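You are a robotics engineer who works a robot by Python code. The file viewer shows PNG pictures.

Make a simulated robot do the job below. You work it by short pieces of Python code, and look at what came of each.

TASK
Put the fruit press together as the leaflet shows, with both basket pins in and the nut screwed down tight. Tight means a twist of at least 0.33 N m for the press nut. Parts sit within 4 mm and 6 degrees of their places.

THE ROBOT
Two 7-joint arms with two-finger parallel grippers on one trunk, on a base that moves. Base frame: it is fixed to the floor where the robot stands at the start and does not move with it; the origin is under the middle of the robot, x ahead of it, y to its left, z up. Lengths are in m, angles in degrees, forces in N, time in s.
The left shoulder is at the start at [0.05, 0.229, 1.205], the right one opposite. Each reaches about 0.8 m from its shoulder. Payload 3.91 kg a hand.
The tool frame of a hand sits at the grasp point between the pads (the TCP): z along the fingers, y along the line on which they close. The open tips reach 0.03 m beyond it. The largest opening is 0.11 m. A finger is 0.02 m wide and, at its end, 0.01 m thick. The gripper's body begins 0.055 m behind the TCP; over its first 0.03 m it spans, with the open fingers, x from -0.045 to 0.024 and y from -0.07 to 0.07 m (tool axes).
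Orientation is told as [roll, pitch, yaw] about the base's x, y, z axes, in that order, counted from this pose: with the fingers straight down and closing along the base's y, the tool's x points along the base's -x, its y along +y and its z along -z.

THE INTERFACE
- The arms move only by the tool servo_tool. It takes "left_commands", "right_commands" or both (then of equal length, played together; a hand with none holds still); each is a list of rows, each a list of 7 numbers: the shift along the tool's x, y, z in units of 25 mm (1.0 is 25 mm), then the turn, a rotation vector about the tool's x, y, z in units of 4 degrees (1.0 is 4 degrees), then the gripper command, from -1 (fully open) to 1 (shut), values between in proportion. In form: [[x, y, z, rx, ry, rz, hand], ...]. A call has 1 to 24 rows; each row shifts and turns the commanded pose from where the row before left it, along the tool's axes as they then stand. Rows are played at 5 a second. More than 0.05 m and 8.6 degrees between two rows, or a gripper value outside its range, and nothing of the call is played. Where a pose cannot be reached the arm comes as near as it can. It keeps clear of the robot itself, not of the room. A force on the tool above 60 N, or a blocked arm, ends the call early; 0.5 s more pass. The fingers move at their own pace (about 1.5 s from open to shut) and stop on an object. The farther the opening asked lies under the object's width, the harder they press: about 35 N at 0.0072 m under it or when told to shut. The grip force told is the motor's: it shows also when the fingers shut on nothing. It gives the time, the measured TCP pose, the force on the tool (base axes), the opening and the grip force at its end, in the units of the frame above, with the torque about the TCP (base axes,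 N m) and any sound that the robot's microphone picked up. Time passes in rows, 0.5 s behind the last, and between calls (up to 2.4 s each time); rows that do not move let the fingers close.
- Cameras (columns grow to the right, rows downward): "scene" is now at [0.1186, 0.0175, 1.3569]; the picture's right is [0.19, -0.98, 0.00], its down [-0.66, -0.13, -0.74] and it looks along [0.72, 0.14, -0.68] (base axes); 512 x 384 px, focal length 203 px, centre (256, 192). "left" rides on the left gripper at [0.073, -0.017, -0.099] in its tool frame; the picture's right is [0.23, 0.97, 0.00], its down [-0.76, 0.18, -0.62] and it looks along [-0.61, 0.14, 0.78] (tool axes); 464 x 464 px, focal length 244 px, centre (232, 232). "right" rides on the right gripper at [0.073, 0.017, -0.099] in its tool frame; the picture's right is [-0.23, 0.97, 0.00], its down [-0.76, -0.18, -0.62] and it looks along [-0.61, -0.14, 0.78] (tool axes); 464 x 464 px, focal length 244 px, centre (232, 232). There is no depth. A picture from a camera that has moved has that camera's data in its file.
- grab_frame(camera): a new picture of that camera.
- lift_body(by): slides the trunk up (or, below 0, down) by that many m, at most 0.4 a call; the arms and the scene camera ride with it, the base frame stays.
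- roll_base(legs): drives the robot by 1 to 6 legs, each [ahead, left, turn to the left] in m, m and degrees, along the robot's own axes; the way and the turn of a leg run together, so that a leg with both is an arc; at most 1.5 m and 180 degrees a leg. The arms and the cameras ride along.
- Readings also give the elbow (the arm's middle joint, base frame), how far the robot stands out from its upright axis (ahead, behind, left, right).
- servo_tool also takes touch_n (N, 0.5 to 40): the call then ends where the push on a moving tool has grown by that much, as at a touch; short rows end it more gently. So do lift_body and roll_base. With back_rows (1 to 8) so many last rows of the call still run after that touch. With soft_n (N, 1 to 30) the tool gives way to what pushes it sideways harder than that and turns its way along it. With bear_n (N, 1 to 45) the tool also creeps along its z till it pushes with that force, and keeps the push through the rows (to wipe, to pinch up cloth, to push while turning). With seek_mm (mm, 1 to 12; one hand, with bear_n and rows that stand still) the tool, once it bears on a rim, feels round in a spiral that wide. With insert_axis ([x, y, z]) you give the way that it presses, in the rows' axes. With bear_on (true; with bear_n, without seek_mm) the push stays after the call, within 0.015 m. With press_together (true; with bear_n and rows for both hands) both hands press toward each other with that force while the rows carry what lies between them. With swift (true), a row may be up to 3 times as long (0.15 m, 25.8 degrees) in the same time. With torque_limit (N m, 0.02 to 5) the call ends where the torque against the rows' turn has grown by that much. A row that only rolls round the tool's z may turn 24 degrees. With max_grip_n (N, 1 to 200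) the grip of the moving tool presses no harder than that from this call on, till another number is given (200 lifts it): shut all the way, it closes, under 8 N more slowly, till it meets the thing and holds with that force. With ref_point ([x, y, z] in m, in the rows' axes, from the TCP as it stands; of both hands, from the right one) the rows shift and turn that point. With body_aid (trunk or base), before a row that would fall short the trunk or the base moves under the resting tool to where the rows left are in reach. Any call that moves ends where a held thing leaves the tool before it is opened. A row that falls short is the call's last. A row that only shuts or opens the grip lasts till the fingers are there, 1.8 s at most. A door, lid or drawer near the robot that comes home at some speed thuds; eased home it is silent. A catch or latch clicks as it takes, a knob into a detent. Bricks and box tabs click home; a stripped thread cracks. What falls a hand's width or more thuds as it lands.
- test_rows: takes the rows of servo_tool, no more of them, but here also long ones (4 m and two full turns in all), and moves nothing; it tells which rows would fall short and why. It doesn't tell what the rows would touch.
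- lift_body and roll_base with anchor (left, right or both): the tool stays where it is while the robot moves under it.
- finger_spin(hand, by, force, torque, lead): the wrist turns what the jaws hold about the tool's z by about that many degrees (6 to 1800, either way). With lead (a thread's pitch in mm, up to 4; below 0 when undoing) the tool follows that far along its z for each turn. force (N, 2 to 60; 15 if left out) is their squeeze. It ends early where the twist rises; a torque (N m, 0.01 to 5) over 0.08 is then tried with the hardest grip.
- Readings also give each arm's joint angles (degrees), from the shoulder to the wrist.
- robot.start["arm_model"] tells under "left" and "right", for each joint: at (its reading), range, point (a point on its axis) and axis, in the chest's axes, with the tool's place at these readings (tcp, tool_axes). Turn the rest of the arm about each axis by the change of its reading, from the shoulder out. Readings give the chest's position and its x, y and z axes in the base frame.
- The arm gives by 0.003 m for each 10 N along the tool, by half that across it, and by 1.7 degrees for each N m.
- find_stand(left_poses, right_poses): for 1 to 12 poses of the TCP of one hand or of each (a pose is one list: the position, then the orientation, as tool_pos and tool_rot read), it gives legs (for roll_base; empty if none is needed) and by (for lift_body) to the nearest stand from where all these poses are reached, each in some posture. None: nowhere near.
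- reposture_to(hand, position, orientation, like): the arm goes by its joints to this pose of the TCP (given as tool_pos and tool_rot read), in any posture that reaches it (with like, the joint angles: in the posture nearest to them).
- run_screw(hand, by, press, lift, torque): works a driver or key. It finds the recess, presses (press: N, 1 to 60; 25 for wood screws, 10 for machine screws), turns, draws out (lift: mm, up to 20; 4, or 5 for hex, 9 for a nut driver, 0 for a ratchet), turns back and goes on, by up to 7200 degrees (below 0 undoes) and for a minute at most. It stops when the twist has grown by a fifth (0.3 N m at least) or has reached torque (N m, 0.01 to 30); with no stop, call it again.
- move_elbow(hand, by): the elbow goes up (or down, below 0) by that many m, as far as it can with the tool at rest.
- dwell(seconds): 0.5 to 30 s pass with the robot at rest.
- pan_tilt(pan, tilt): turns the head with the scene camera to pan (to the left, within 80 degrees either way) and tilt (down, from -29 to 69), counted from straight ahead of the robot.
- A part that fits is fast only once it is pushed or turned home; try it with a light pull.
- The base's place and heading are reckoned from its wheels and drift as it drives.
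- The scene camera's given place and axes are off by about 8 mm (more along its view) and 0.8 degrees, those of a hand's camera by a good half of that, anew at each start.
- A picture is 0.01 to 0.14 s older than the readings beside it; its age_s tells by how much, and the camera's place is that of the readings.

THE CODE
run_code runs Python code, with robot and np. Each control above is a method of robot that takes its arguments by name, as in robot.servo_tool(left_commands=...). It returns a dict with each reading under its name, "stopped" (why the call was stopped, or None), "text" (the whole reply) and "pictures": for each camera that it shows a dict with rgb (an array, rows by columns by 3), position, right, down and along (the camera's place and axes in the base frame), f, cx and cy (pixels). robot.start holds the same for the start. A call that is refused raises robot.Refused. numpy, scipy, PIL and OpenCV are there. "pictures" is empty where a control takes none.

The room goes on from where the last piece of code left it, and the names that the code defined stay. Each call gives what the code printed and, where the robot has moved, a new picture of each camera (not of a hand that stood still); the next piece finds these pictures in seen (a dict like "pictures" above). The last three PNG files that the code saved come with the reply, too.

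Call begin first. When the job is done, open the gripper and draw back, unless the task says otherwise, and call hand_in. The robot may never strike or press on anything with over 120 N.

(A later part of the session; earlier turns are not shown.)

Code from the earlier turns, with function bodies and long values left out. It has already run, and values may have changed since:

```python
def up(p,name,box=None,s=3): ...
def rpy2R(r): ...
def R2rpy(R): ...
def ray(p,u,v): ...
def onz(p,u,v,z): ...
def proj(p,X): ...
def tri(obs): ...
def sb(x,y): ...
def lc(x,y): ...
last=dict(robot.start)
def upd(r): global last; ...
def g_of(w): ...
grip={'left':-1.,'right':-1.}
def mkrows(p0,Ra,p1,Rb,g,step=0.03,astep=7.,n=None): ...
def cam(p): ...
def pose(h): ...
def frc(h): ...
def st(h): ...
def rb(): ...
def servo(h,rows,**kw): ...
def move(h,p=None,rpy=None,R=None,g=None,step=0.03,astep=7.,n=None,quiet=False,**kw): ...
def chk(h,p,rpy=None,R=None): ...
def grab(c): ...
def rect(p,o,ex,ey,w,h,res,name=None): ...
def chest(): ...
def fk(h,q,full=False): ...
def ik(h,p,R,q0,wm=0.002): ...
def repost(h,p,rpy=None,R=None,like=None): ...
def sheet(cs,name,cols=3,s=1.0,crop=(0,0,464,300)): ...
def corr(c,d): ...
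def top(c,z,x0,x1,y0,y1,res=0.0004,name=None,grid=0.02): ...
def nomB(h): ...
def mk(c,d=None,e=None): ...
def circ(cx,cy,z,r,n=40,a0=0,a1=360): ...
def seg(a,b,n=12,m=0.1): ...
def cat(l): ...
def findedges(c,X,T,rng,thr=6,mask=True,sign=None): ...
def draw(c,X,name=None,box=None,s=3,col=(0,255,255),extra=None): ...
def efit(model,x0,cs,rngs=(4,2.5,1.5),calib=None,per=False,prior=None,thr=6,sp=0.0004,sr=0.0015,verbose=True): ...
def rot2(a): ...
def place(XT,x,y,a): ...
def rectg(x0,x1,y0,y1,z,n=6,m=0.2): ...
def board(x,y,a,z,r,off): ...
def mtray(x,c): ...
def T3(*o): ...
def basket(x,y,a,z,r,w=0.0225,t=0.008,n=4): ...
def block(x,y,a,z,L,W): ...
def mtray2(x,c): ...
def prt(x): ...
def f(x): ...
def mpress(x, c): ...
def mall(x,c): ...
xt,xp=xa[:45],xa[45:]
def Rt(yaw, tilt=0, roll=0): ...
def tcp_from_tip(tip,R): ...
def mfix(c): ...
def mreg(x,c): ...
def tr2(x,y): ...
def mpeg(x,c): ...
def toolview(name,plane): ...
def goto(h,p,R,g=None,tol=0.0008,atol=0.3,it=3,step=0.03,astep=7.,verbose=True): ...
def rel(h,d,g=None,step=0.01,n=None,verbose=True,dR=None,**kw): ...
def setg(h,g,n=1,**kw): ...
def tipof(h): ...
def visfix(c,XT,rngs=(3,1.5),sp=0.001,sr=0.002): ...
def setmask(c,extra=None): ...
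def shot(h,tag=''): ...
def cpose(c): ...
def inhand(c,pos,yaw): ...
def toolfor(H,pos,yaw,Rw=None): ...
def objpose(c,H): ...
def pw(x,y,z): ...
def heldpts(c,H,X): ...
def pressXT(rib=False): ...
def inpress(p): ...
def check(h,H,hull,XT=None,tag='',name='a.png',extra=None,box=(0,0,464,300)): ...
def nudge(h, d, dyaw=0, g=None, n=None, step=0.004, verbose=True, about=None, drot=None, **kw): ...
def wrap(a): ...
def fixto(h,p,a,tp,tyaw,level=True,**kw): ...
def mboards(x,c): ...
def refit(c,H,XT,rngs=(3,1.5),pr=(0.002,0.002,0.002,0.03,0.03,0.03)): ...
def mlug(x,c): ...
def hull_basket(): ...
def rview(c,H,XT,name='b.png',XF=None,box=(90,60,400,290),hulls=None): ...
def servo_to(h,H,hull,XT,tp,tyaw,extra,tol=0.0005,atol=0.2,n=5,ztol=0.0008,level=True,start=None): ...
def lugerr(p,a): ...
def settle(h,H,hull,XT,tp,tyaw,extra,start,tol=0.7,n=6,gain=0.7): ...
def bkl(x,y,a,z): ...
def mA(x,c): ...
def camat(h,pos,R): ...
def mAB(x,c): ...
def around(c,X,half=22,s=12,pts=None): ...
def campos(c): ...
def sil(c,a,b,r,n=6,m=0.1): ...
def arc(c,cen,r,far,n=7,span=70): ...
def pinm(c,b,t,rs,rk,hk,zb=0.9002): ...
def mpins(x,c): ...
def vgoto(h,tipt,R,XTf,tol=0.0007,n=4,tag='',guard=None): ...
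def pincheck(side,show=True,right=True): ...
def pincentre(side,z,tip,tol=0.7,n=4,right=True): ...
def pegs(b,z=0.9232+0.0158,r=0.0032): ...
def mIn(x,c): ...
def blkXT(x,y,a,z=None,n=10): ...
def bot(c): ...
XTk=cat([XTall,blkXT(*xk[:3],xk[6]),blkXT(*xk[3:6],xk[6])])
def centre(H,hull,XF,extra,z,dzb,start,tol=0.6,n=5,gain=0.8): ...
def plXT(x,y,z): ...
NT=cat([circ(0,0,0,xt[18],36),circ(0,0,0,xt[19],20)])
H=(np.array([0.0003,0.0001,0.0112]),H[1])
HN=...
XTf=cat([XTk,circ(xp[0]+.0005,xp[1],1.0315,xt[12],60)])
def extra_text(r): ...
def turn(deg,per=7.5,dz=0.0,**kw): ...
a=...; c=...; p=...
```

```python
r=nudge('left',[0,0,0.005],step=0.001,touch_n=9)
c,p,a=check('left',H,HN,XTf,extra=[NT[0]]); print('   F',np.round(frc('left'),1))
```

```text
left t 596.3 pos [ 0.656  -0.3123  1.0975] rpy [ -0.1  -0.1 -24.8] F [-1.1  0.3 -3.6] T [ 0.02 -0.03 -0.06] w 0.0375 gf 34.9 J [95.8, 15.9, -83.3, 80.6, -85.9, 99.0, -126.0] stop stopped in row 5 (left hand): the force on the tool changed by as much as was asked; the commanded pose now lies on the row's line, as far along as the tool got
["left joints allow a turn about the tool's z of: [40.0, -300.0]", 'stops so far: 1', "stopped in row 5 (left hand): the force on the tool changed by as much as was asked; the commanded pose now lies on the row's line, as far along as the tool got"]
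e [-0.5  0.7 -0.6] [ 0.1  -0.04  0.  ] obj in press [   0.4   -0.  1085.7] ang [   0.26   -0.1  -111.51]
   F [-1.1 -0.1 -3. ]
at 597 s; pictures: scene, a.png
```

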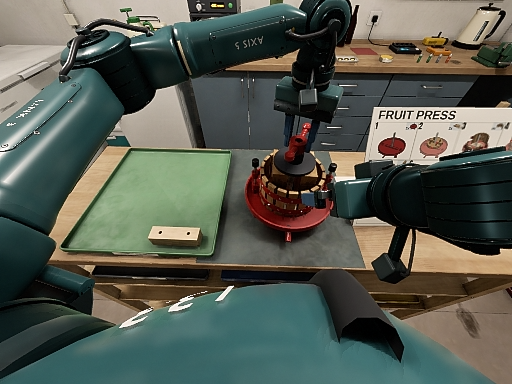

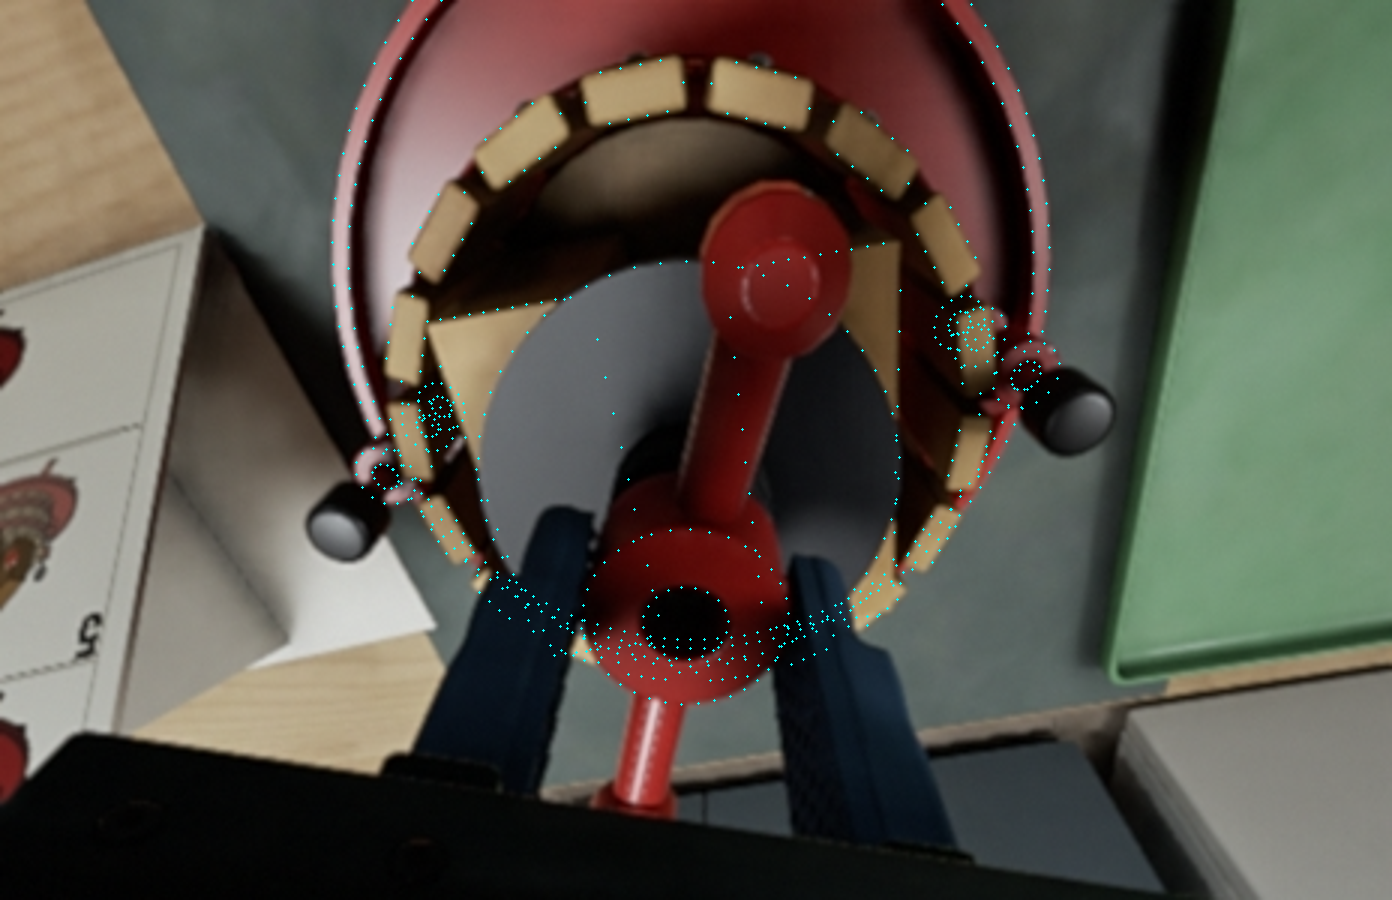

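```python
ZN=1.0856
def regrip(yaw_new):
    setg('left',g_of(0.052),n=3)
    nudge('left',[0,0,0.028],step=0.007,verbose=False)
    y0=R2rpy(pose('left')[1])[2]
    back=(yaw_new-y0)%360
    n=int(np.ceil(back/8)); r=servo('left',[[0,0,0,0,0,-back/n/4,grip['left']]]*n)
    R=Rt(yaw_new)
    c=vgoto('left',pw(0,0,ZN+0.008),R,XTf,tol=0.002,n=1)
    c=vgoto('left',pw(0,0,ZN-0.0175),R,XTf,tol=0.0006,n=4,guard=3)
    r=setg('left',1.0,max_grip_n=35)
    c0=shot('left','nut'); visfix(c0,XTf)
    return inhand(c0,pw(0,0,ZN),yaw_new-90),c0
H,c0=regrip(155.0); print(H[0])
draw(c0,heldpts(c0,H,NT[0]),'b.png',s=4,box=(130,40,340,270))
r=turn(180,bear_n=4,torque_limit=0.2)
c,p,a=check('left',H,HN,XTf,extra=[NT[0]]); ZN=p[2]
```

```text
left t 597.8 pos [ 0.6556 -0.3125  1.0973] rpy [ -0.1  -0.1 -24.8] F [-1.5 -0.3  0.5] T [-0.01  0.03  0.01] w 0.0525 gf 0.1 J [95.9, 15.8, -83.3, 80.3, -85.9, 99.1, -126.2] stop None
  tip err [ 0.4 -0.2  1.8] [-0.2   0.08 -0.33] F [-1.  -0.4  0.3]
  tip err [ 0.2 -0.2  0.7] [0.3  0.04 0.17] F [-0.7 -0.5  0.5]
  tip err [ 0.2 -0.3 26.3] [0.31 0.03 0.15] F [ 0.4 -0.1  0.4]
  tip err [1.3 0.5 0.1] [-0.15  0.03  0.22] F [-0.3  0.2  0.7]
  tip err [ 0.1  0.3 -1. ] [-0.15  0.04  0.2 ] F [ 0.4  0.6 -0.1]
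left t 610.1 pos [ 0.6552 -0.3107  1.0962] rpy [  0.3   0.  155.2] F [-0.1 -0.3  0.3] T [-0.02  0.01 -0.05] w 0.0374 gf 34.9 J [100.6, 16.3, -90.1, 80.6, -80.2, 94.3, 53.3] stop None
[-0.     -0.0003  0.0113]
left t 615.9 pos [ 0.6543 -0.3115  1.094 ] rpy [ -0.1   0.1 -24.6] F [-0.  -0.9  3. ] T [0.03 0.06 0.04] w 0.0374 gf 35.3 J [95.8, 15.9, -83.5, 80.6, -85.6, 98.9, -125.8] stop None
   ["left joints allow a turn about the tool's z of: [40.0, -300.0]"]
e [0.4 0.  0.9] [ 0.   -0.02  0.03] obj in press [  -0.2   -0.3 1083.6] ang [  -0.04   -0.2  -111.3 ]
at 616 s; pictures: scene, b.png, a.png
```

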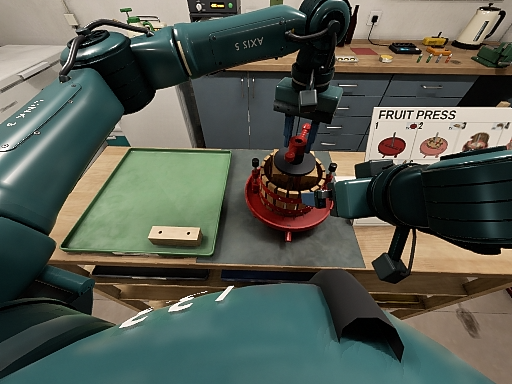

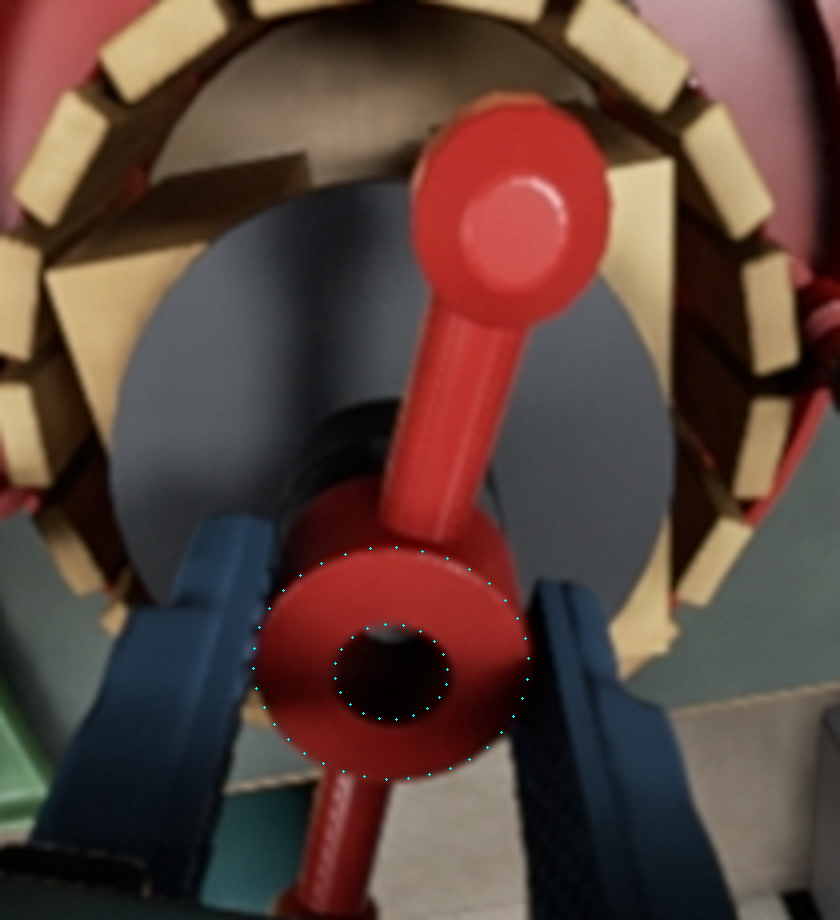

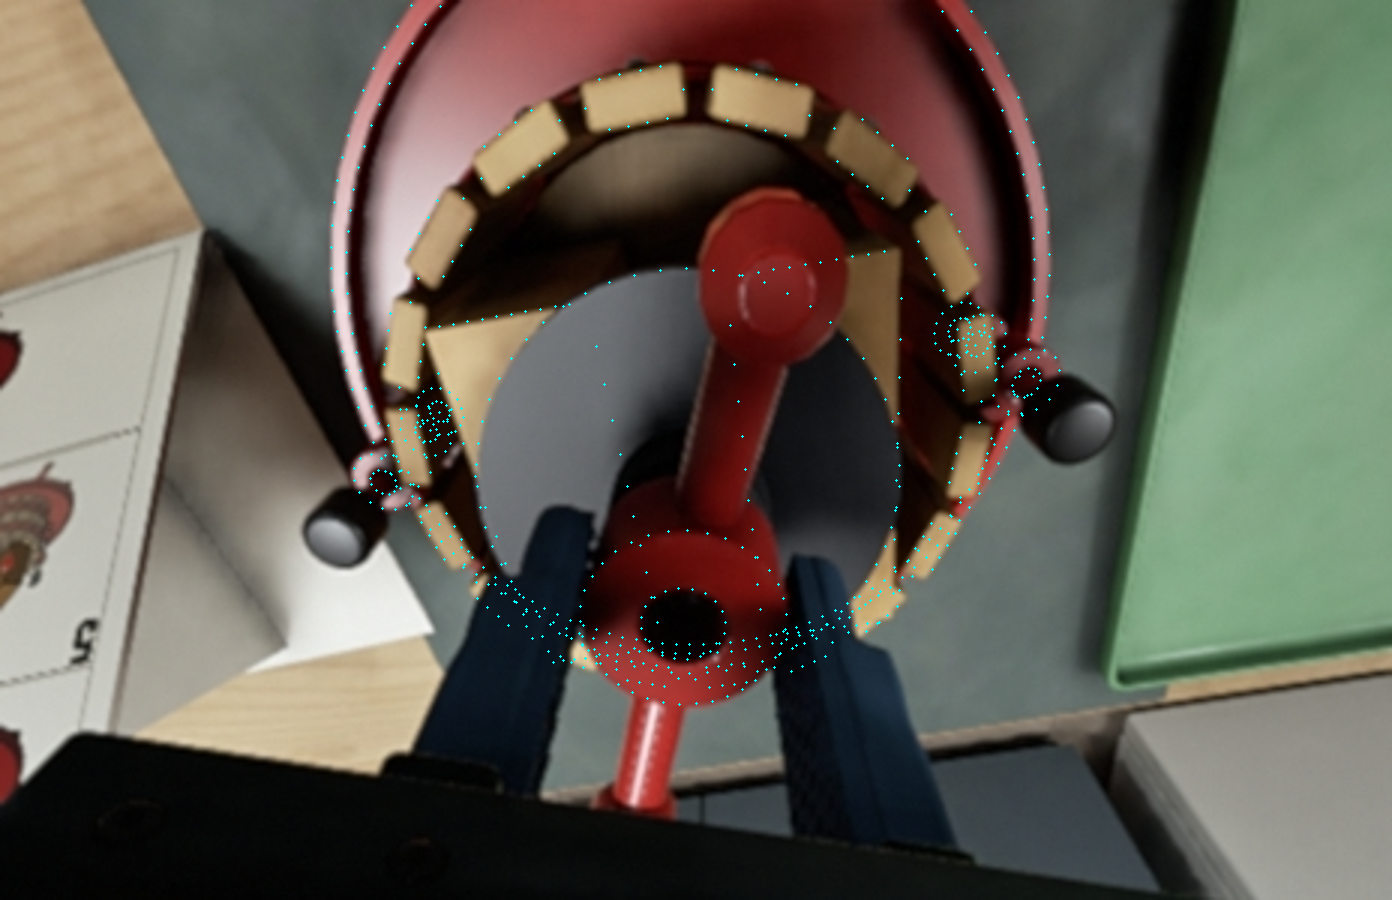

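```python
for k in range(4):
    H,c0=regrip(155.0)
    r=turn(180,bear_n=4,torque_limit=0.2)
    c,p,a=check('left',H,HN,XTf,extra=[NT[0]]); ZN=p[2]
    if r['stopped']: break
cR=rview(c,H,NT,XF=XTk,box=(220,160,350,270))
```

```text
left t 617.3 pos [ 0.6548 -0.3108  1.0923] rpy [ -0.    0.1 -25.2] F [ 0.4 -0.1  0.2] T [ 0.01  0.02 -0.03] w 0.0527 gf 0.1 J [95.6, 16.0, -83.6, 80.8, -85.8, 98.7, -126.3] stop None
  tip err [-0.7 -0.  -0.5] [-0.04 -0.26 -0.06] F [0.6 0.4 0.3]
  tip err [-0.8 -0.1 24.9] [-0.04 -0.26 -0.14] F [ 0.4  1.  -0.3]
  tip err [ 0.1 -1.  -0.1] [-0.03 -0.25 -0.15] F [0.1 0.2 0.2]
  tip err [ 0.1  0.1 -0.1] [-0.05 -0.26 -0.15] F [ 0.5 -0.9  0. ]
left t 628.5 pos [ 0.6555 -0.3118  1.0959] rpy [  0.1   0.2 154.8] F [-0.2 -0.8  0.4] T [-0.04 -0.04 -0.03] w 0.0377 gf 34.7 J [100.9, 16.3, -90.5, 80.9, -80.2, 94.0, 53.3] stop None
left t 634.3 pos [ 0.6545 -0.3121  1.0931] rpy [ -0.1   0.  -24.6] F [ 0.7 -3.7  3.7] T [0.3  0.02 0.05] w 0.0377 gf 35.1 J [95.9, 16.2, -83.6, 80.9, -85.6, 98.7, -125.7] stop None
   ["left joints allow a turn about the tool's z of: [40.0, -300.0]"]
e [0.2 0.7 0.9] [0.03 0.01 0.01] obj in press [  -0.2   -0.3 1081.5] ang [   0.2    -0.05 -111.04]
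left t 636.2 pos [ 0.6545 -0.3121  1.0931] rpy [ -0.1   0.  -24.7] F [0.6 0.3 0.3] T [ 0.01 -0.04  0.  ] w 0.0524 gf 0.1 J [95.9, 16.1, -83.6, 80.8, -85.6, 98.7, -125.8] stop None
  tip err [-0.   1.4 -0. ] [ 0.06 -0.27 -0.21] F [-0.4  0.1  0.2]
  tip err [-0.   1.4 25.4] [ 0.05 -0.28 -0.23] F [0.5 0.4 0.3]
  tip err [-0.4 -1.   0. ] [ 0.07 -0.29 -0.25] F [ 0.1  0.5 -0.1]
  tip err [-0.3 -1.   0.1] [ 0.05 -0.3  -0.26] F [-0.3  0.1 -0.2]
  tip err [-0.4 -0.   0.1] [ 0.09 -0.31 -0.28] F [ 0.1 -0.6  0.6]
left t 648.4 pos [ 0.6548 -0.3122  1.094 ] rpy [ -0.1   0.2 154.8] F [-0.2 -0.8  0.2] T [0.02 0.02 0.02] w 0.0376 gf 34.7 J [100.8, 16.3, -90.5, 81.0, -80.4, 93.9, 53.2] stop None
left t 654.2 pos [ 0.6546 -0.3117  1.0927] rpy [  0.    0.  -25.3] F [ 1.2 -0.6  2.9] T [-0.02  0.07  0.03] w 0.0376 gf 35.0 J [95.8, 16.0, -83.8, 80.7, -85.7, 98.5, -126.4] stop None
   ["left joints allow a turn about the tool's z of: [40.0, -300.0]"]
e [ 0.4  0.1 -0.5] [-0.01 -0.02  0.01] obj in press [  -0.3   -0.4 1079.6] ang [   0.27    0.13 -111.56]
left t 655.6 pos [ 0.6544 -0.3112  1.0895] rpy [  0.    0.  -25.3] F [0.3 0.1 0.5] T [-0.04  0.01  0.  ] w 0.0525 gf 0.1 J [95.6, 16.3, -83.9, 81.1, -85.8, 98.4, -126.4] stop None
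  tip err [0.1 0.4 0.5] [ 0.03 -0.14 -0.04] F [ 0.1 -0.1 -1.2]
  tip err [-0.   0.3 25.9] [ 0.04 -0.14 -0.09] F [0.2 0.3 0.9]
  tip err [-0.4  0.5 -0.7] [ 0.04 -0.16 -0.11] F [0.8 0.6 1.1]
left t 665.7 pos [ 0.6551 -0.3119  1.0904] rpy [  0.1   0.1 154.9] F [-0.7 -1.1  0.2] T [-0.05  0.05 -0.04] w 0.0375 gf 34.8 J [100.4, 16.4, -90.6, 81.1, -80.5, 93.7, 53.4] stop None
left t 671.5 pos [ 0.6557 -0.3116  1.0897] rpy [ -0.2   0.  -24.7] F [ 0.7 -3.8  2.8] T [0.04 0.11 0.05] w 0.0375 gf 35.2 J [95.6, 16.1, -84.0, 80.8, -85.7, 98.3, -125.9] stop None
   ["left joints allow a turn about the tool's z of: [40.0, -300.0]"]
e [-0.5  0.1 -0.2] [0.16 0.   0.02] obj in press [  -0.3   -0.2 1077.7] ang [   0.08   -0.03 -111.05]
left t 673.3 pos [ 0.6558 -0.3114  1.0898] rpy [ -0.2   0.  -24.7] F [-0.4 -0.   0.7] T [ 0.01  0.01 -0.01] w 0.0524 gf 0.0 J [95.6, 16.0, -84.0, 80.8, -85.8, 98.3, -125.9] stop None
  tip err [ 0.   1.6 -0.9] [-0.07 -0.25 -0.34] F [-0.9 -0.5 -0.2]
  tip err [-0.   1.6 24.5] [-0.07 -0.23 -0.42] F [ 0.2  0.8 -0.3]
  tip err [-0.1 -1.7 -0.5] [0.03 0.28 0.13] F [-0.3  1.  -1.1]
  tip err [-0.2  1.1  0.4] [0.01 0.26 0.12] F [-0.4  1.2 -0.1]
  tip err [-0.2 -0.5  0.3] [-0.01  0.25  0.08] F [ 0.4 -1.1 -0.3]
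left t 685.9 pos [ 0.6562 -0.3119  1.0898] rpy [  0.1  -0.2 155.2] F [ 0.2 -1.1  0.2] T [-0.02 -0.02  0.  ] w 0.0377 gf 34.1 J [100.3, 16.2, -90.6, 80.5, -80.2, 93.9, 53.2] stop None
left t 691.7 pos [ 0.6561 -0.3123  1.0898] rpy [  0.    0.2 -24.7] F [-1.4 -0.7  2.9] T [0.3  0.02 0.07] w 0.0377 gf 34.4 J [95.5, 16.1, -84.0, 80.8, -85.7, 98.3, -125.9] stop None
   ["left joints allow a turn about the tool's z of: [40.0, -300.0]"]
e [-1.4  0.8 -1.1] [-0.    0.04 -0.03] obj in press [  -0.2   -0.5 1076. ] ang [  -0.45   -0.11 -111.34]
at 693 s; pictures: scene, left, a.png, b.png
```

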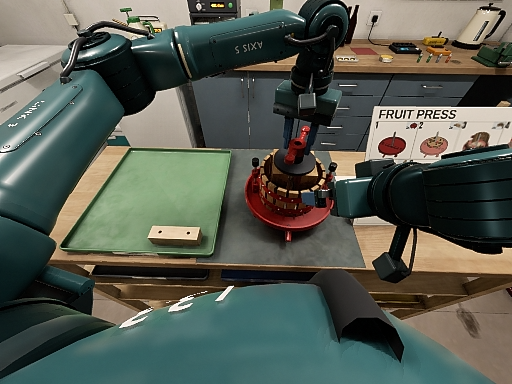

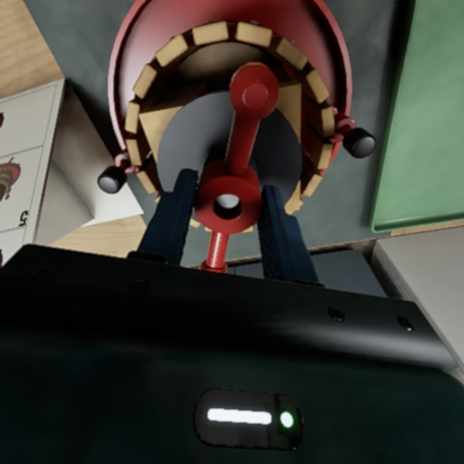

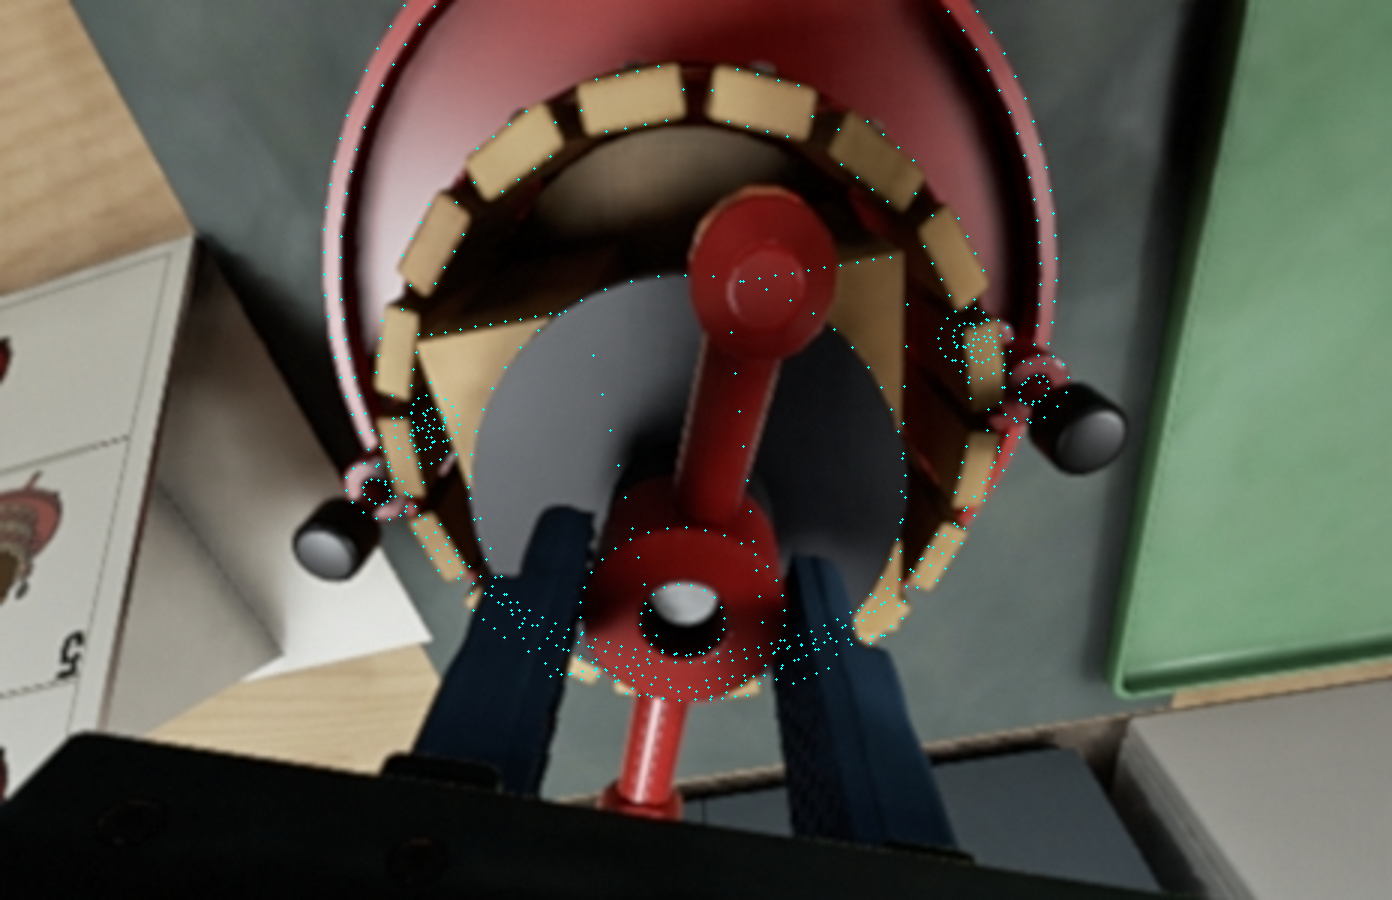

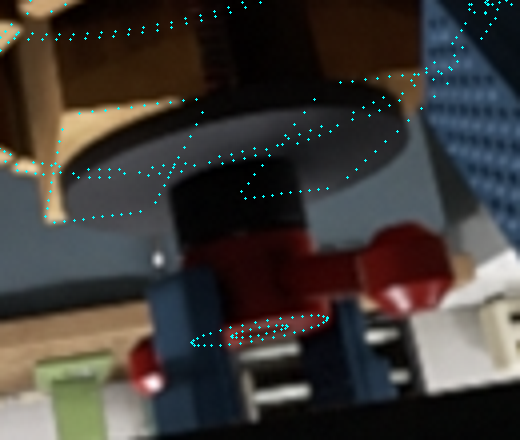

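```python
H,c0=regrip(154.0)
for k in range(2):
    r=turn(90,per=3.75,bear_n=4,torque_limit=0.15)
    c,p,a=check('left',H,HN,XTf,extra=[NT[0]]); ZN=p[2]; print(last['left_wrist_torque'])
    if r['stopped']: break
cR=rview(c,H,NT,XF=XTk,box=(220,160,350,270))
```

```text
left t 694.1 pos [ 0.656  -0.3123  1.0899] rpy [  0.1   0.2 -24.8] F [-0.1  0.3  0.1] T [-0.   -0.01  0.01] w 0.0524 gf 0.0 J [95.5, 16.1, -84.0, 80.9, -85.7, 98.3, -125.9] stop None
  tip err [ 0.4 -0.8 -0.1] [-0.24  0.39 -0.32] F [ 0.3 -0.  -0.5]
  tip err [ 0.4 -0.7 25.3] [-0.24  0.4  -0.39] F [-0.9  0.8  0.8]
  tip err [-0.4  0.7  0.5] [ 0.26 -0.13  0.09] F [-0.3 -1.3 -0.4]
  tip err [-0.4 -0.5  0.5] [ 0.27 -0.11  0.09] F [ 0.6 -0.6  0.1]
  tip err [ 0.6  0.8 -0.6] [ 0.24 -0.12  0.08] F [-0.3  0.6 -0.1]
  tip err [ 0.5 -0.3  0.9] [ 0.26 -0.14  0.06] F [ 0.2 -0.2 -0.4]
left t 707.5 pos [ 0.6556 -0.3114  1.0888] rpy [ -0.1   0.  154.1] F [-1.   0.5  0.8] T [-0.03  0.   -0.03] w 0.0373 gf 34.6 J [100.5, 16.1, -90.9, 80.6, -80.4, 93.8, 52.3] stop None
left t 713.2 pos [ 0.655  -0.3126  1.0873] rpy [-0.2  0.1 64.3] F [-0.9 -2.4  3. ] T [0.03 0.02 0.05] w 0.0373 gf 35.3 J [97.6, 16.3, -87.0, 81.0, -83.6, 96.1, -36.9] stop None
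   ["left joints allow a turn about the tool's z of: [130.0, -210.0]"]
e [-0.8  0.6  1.1] [ 0.04 -0.04 -0.02] obj in press [  -0.    -0.2 1075. ] ang [ -0.05   0.01 -22.31]
[0.01, 0.03, 0.01]
left t 718.8 pos [ 0.6539 -0.3112  1.0872] rpy [ -0.1  -0.3 -25.6] F [-2.6  0.3  4.8] T [-0.04  0.05  0.02] w 0.0373 gf 35.0 J [95.6, 16.3, -84.3, 81.3, -85.8, 97.9, -126.5] stop None
   ["left joints allow a turn about the tool's z of: [40.0, -300.0]"]
e [0.2 0.1 0.1] [ 0.1   0.08 -0.03] obj in press [  -0.3   -0.3 1074. ] ang [   0.19    0.18 -112.22]
[0.03, 0.03, 0.05]
at 720 s; pictures: scene, a.png, b.png
```

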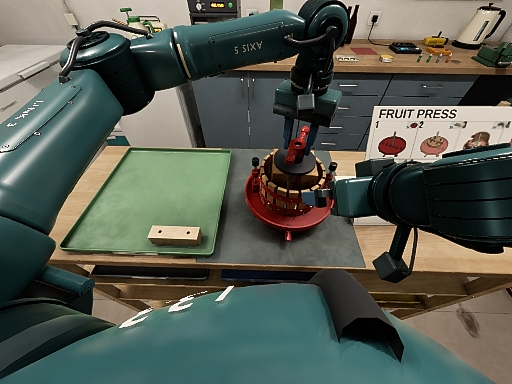

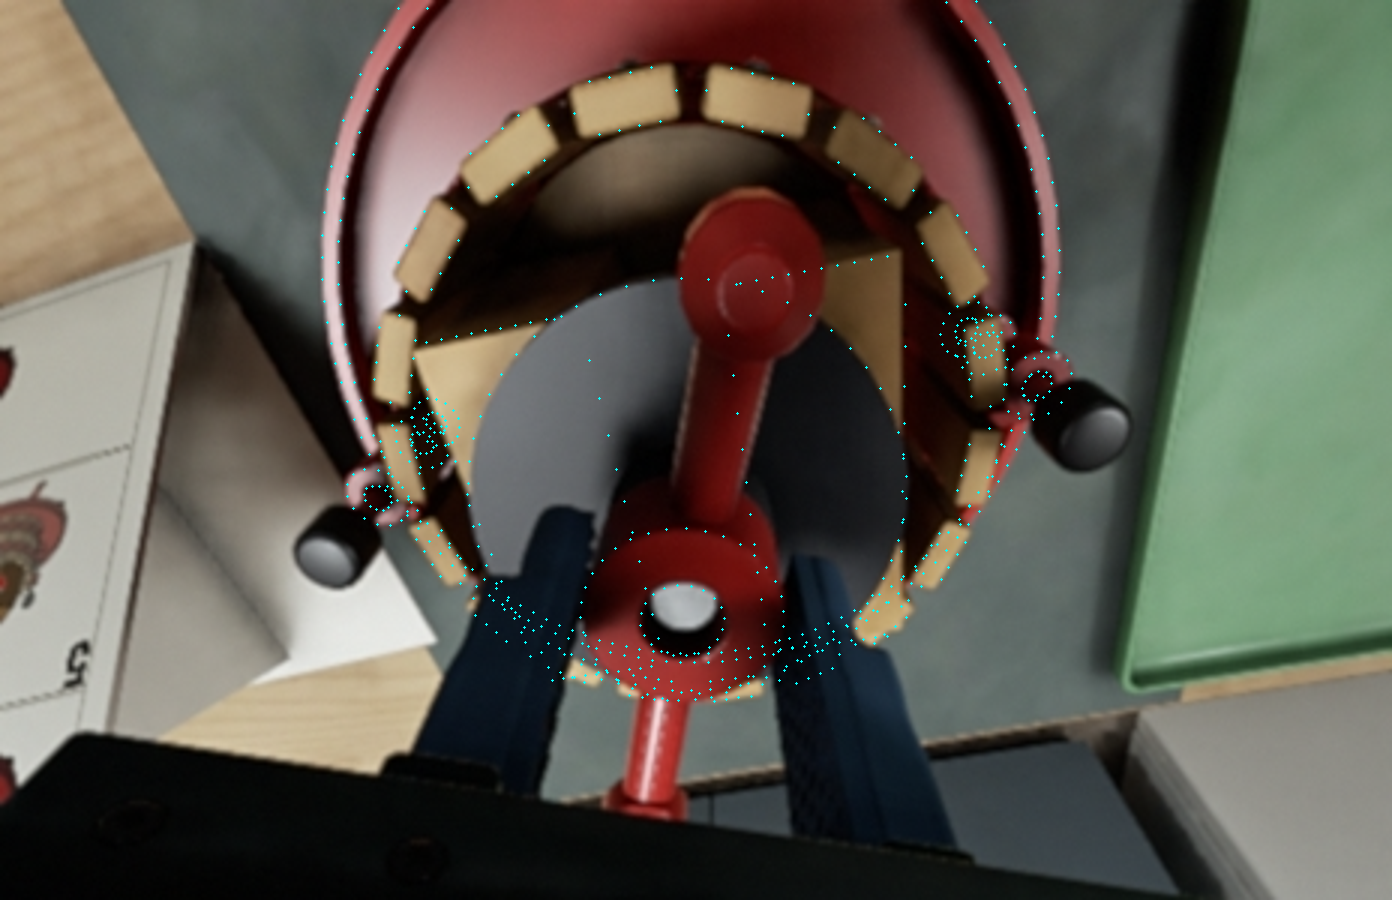

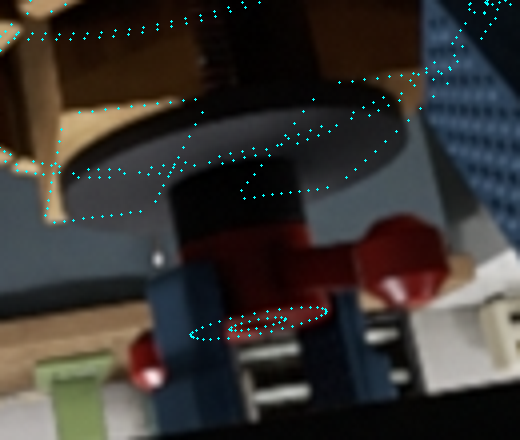

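```python
import inspect
st('left'); print(ZN); print(last['left_wrist_torque'])
```

```text
left t 719.9 pos [ 0.6539 -0.3112  1.0872] rpy [ -0.1  -0.3 -25.6] F [-2.5 -0.4  4.8] T [0.02 0.02 0.06] w 0.0373 gf 34.5 J [95.6, 16.3, -84.3, 81.3, -85.8, 97.9, -126.6] stop None
1.0739524290758007
[0.01, 0.03, 0.06]
at 720 s; pictures: none, as the robot has not moved
```

```python
H,c0=regrip(153.0)
st('left')
c,p,a=check('left',H,HN,XTf,extra=[NT[0]])
print(p,a)
```

```text
left t 721.6 pos [ 0.6538 -0.3112  1.0873] rpy [ -0.1  -0.3 -25.6] F [0.1 0.4 0.4] T [-0.   -0.01  0.  ] w 0.0524 gf 0.1 J [95.7, 16.3, -84.2, 81.4, -85.8, 97.9, -126.5] stop None
  tip err [ 0.1 -0.4  0.3] [ 0.26 -0.13  0.09] F [-0.4 -0.1 -0.2]
  tip err [-0.1 -0.4 25.7] [ 0.25 -0.13  0.05] F [-0.   0.4  0.2]
  tip err [-0.4 -1.   2. ] [ 0.26 -0.18  0.06] F [-0.8 -0.4  0.2]
  tip err [0.7 0.1 0.1] [ 0.26 -0.15  0.04] F [ 0.2 -0.5 -0.3]
  tip err [0.7 0.  0.2] [ 0.26 -0.15 -0.01] F [-1.2 -0.1 -0.4]
  tip err [ 0.7  1.1 -0.9] [ 0.26 -0.15  0.08] F [0.1 0.1 1.1]
left t 734.7 pos [ 0.6554 -0.3125  1.0868] rpy [ -0.1   0.  153. ] F [-1.2 -2.9 -1. ] T [-0.03 -0.01  0.02] w 0.0374 gf 34.9 J [100.2, 16.3, -90.9, 81.0, -80.7, 93.5, 51.3] stop None
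left t 735.2 pos [ 0.6554 -0.3125  1.0868] rpy [ -0.1   0.  153. ] F [-1.1 -3.2  0.4] T [-0.01  0.    0.  ] w 0.0374 gf 35.2 J [100.2, 16.3, -90.9, 81.0, -80.7, 93.5, 51.3] stop None
e [-0.6  0.6 -0.5] [ 0.06 -0.05 -0.03] obj in press [  -0.   -0. 1074.] ang [-0.   -0.01 66.47]
[ 0.6548 -0.3115  1.074 ] [-0.0001 -0.0058 62.996 ]
at 736 s; pictures: scene, left, a.png
```

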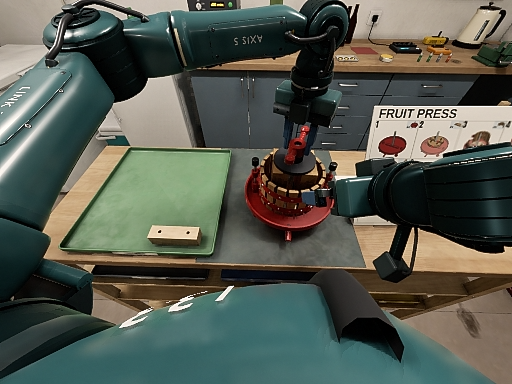

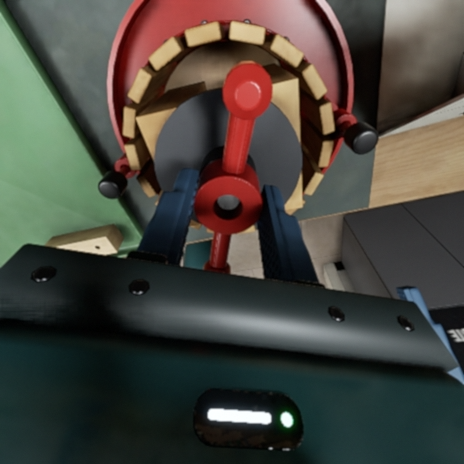

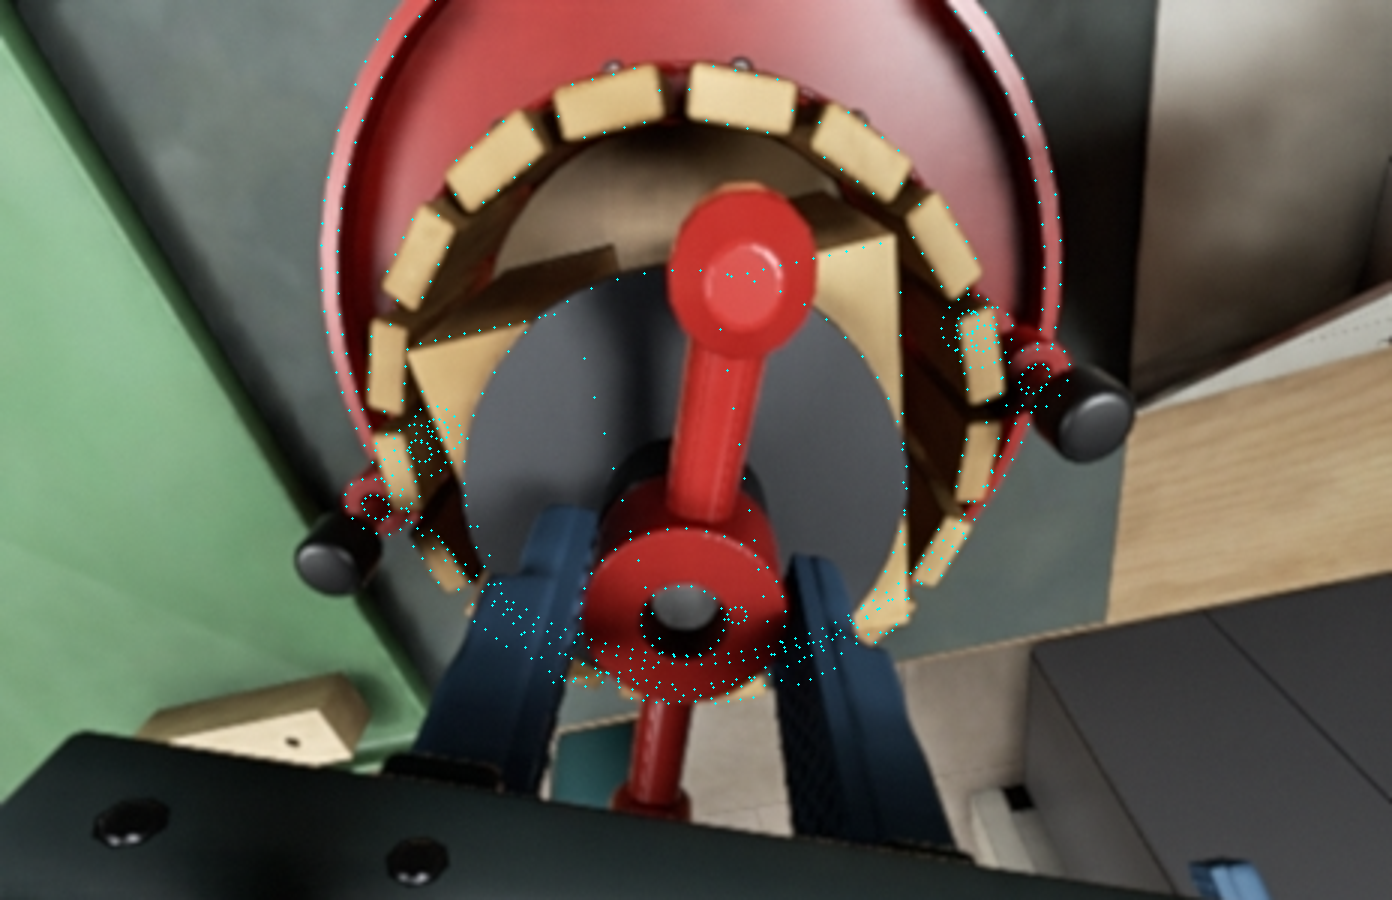

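```python
r=turn(90,per=3.75,bear_n=4,torque_limit=0.15)
print(r['text'][:1200])
c,p,a=check('left',H,HN,XTf,extra=[NT[0]]); print(p,a)
```

```text
left t 740.9 pos [ 0.6545 -0.3116  1.0861] rpy [-0.   0.1 63.3] F [-1.4 -1.9  4.5] T [0.08 0.03 0.04] w 0.0374 gf 34.8 J [97.4, 16.4, -87.1, 81.1, -83.7, 95.9, -38.1] stop None
   ["left joints allow a turn about the tool's z of: [130.0, -210.0]"]
clock: 740.9
left_tool_pos: [0.7236, -0.0437, 1.0861]
left_tool_rot: [0.0, 0.1, 85.3]
left_force: [-0.6, -2.3, 4.5]
left_wrist_torque: [0.06, 0.06, 0.04]
left_width: 0.0374
left_grip_force: 34.8
left_joint angles: [97.4, 16.4, -87.1, 81.1, -83.7, 95.9, -38.1]
left_elbow: [0.543, 0.1969, 1.2393]
right_tool_pos: [0.6086, -0.1581, 1.0833]
right_tool_rot: [0.3, -40.1, 31.5]
right_force: [-0.1, 0.2, -0.2]
right_wrist_torque: [0.01, -0.02, -0.02]
right_width: 0.1099
right_grip_force: 0.0
right_joint angles: [117.0, 35.9, -108.0, 142.5, -119.9, 68.6, -87.1]
right_elbow: [0.5856, -0.5, 1.3167]
left joints allow a turn about the tool's z of: [130.0, -210.0]
trunk travel left (down, up): [-0.422, 0.081]
robot x, y, heading: [0.24, -0.1516, 8.4]
stands out: [0.553, 0.295, 0.358, 0.461]
chest position: [0.2425, -0.151, 1.2011]
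chest axes: [[0.989, 0.1479, 0.0005], [-0.1479, 0.989, 0.0004], [-0.0005, -0.0005, 1.0]]
head pan, tilt: [14.9, 50.0]
stops so far: 1
e [-0.1 -0.  -0.6] [-0.01 -0.13 -0.06] obj in press [   0.    -0.2 1073.1] ang [ -0.03   0.06 -23.25]
[ 0.6549 -0.3116  1.0731] [ -0.0342   0.055  -26.7307]
at 741 s; pictures: scene, left, a.png
```

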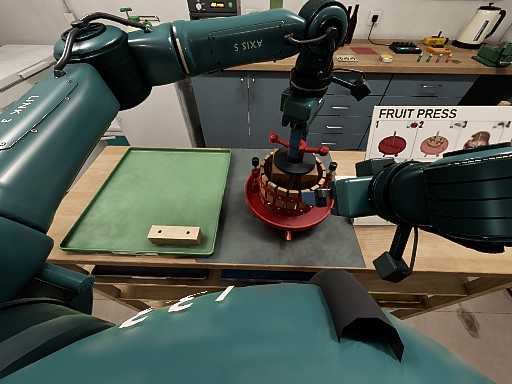

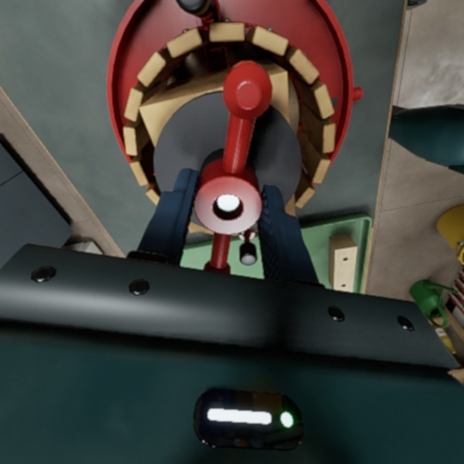

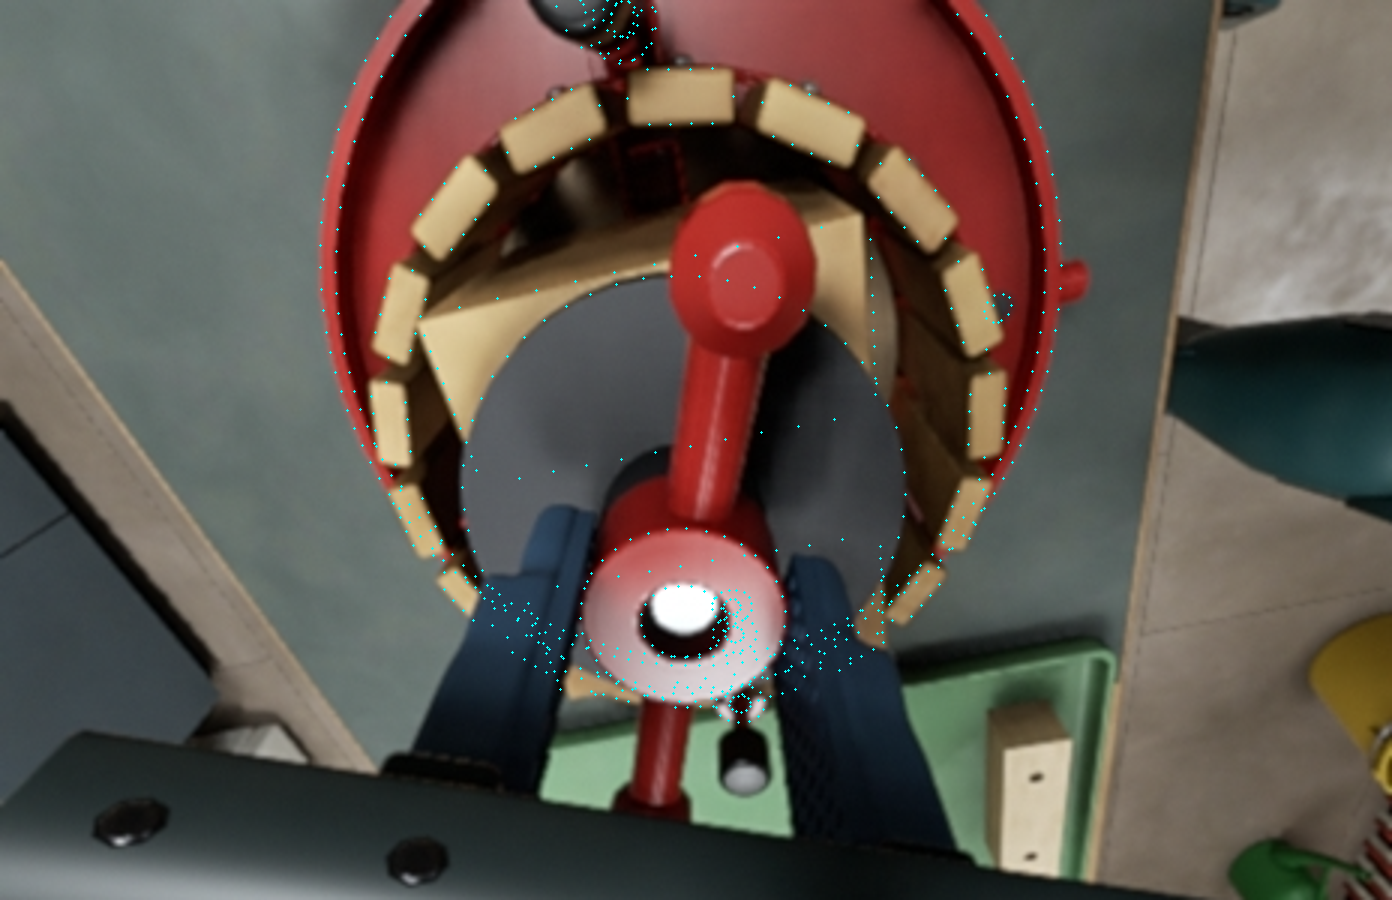

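```python
r=turn(90,per=3.75,bear_n=4,torque_limit=0.15)
print(r['stopped'], r['left_wrist_torque'])
c,p,a=check('left',H,HN,XTf,extra=[NT[0]]); print(p,a)
```

```text
left t 743.0 pos [ 0.6544 -0.3115  1.086 ] rpy [-0.1  0.1 47.8] F [ 1.  -0.3  0. ] T [-0.02  0.12 -0.16] w 0.0374 gf 35.1 J [97.0, 16.3, -86.5, 81.2, -84.2, 96.3, -53.3] stop stopped in row 5 (left hand): the torque grew by the amount asked; the commanded pose is now the measured one
   ["left joints allow a turn about the tool's z of: [110.0, -230.0]", 'stopped in row 5 (left hand): the torque grew by the amount asked; the commanded pose is now the measured one']
stopped in row 5 (left hand): the torque grew by the amount asked; the commanded pose is now the measured one [-0.06, 0.1, -0.16]
e [-0.   0.2 -0.7] [0.01 0.03 0.06] obj in press [   0.    -0.1 1072.9] ang [  0.01   0.   -38.53]
[ 0.6548 -0.3115  1.0729] [  0.0091   0.0021 -42.0111]
at 744 s; pictures: scene, left, a.png
```

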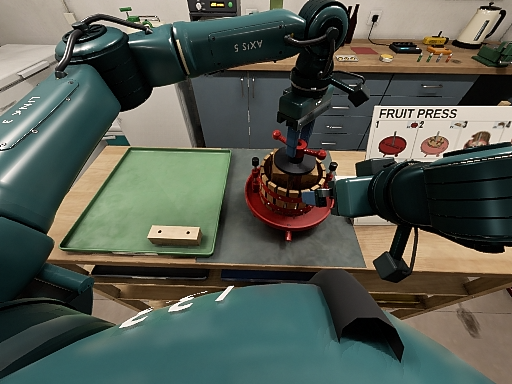

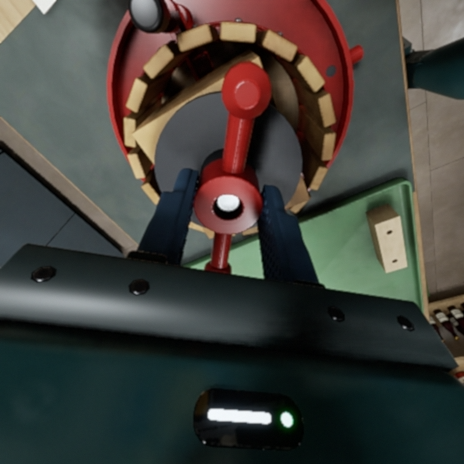

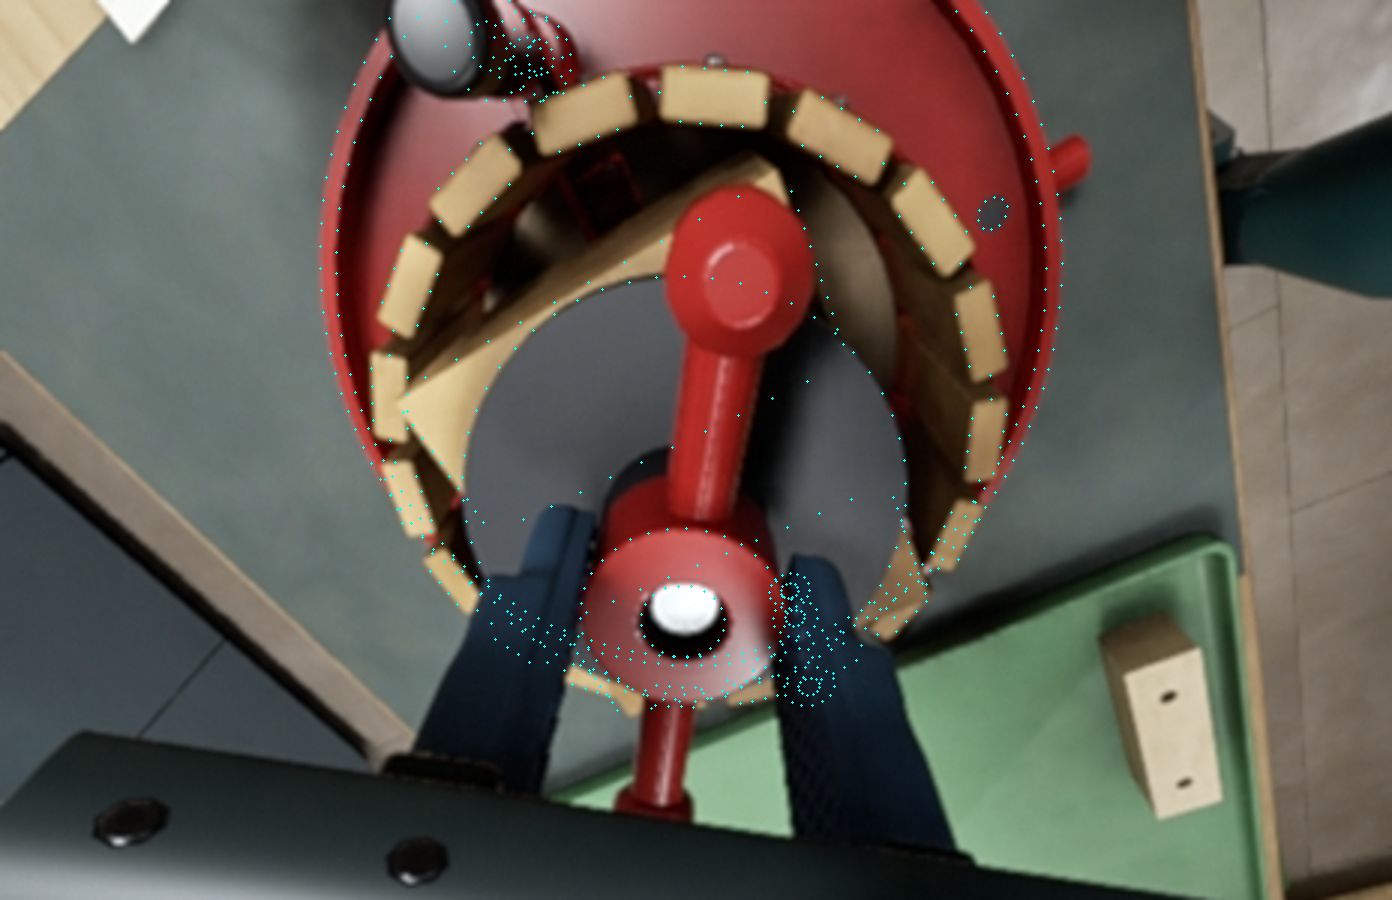

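```python
log=[]
def tstep(deg):
    r=servo('left',[[0,0,0,0,0,deg/4,grip['left']]]+[[0,0,0,0,0,0,grip['left']]]*3)
    y=R2rpy(pose('left')[1])[2]
    log.append((y,r['left_wrist_torque'][2]))
    print('yaw %.2f'%y, 'T',r['left_wrist_torque'],'F',r['left_force'],'w',r['left_width'],r['stopped'],[l for l in r['text'].split('\n') if 'sound' in l.lower() or 'heard' in l.lower()])
    return r
r=tstep(0)
for i in range(8):
    r=tstep(1.0)
    if r['left_wrist_torque'][2]>0.28 or r['stopped']: break
c,p,a=check('left',H,HN,XTf,extra=[NT[0]]); print(p,a)
```

```text
yaw 48.00 T [-0.04, -0.02, -0.11] F [0.4, 0.1, 0.9] w 0.0374 None []
yaw 47.50 T [0.0, -0.15, 0.23] F [-0.9, 0.2, -0.5] w 0.0374 None []
yaw 46.50 T [-0.04, 0.08, 0.14] F [0.8, -0.5, 0.4] w 0.0374 None []
yaw 45.50 T [-0.01, 0.03, 0.24] F [-0.2, -1.3, 0.0] w 0.0374 None []
yaw 44.70 T [-0.02, 0.02, 0.22] F [0.2, -0.1, -0.2] w 0.0374 None []
yaw 43.70 T [0.04, -0.03, 0.28] F [0.8, 0.5, -0.1] w 0.0374 None []
yaw 42.60 T [0.06, 0.14, 0.24] F [0.6, -0.2, 0.1] w 0.0375 None []
yaw 41.60 T [0.0, 0.1, 0.2] F [-1.6, 1.8, 0.2] w 0.0374 None []
yaw 40.30 T [-0.04, -0.1, 0.22] F [0.3, -0.2, 1.0] w 0.0374 None []
e [-0.   0.1 -0.6] [0.07 0.01 0.07] obj in press [  -0.2   -0.4 1072.9] ang [ -0.04   0.13 -46.12]
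[ 0.6546 -0.3118  1.0729] [ -0.0392   0.133  -49.6015]
at 752 s; pictures: scene, left, a.png
```

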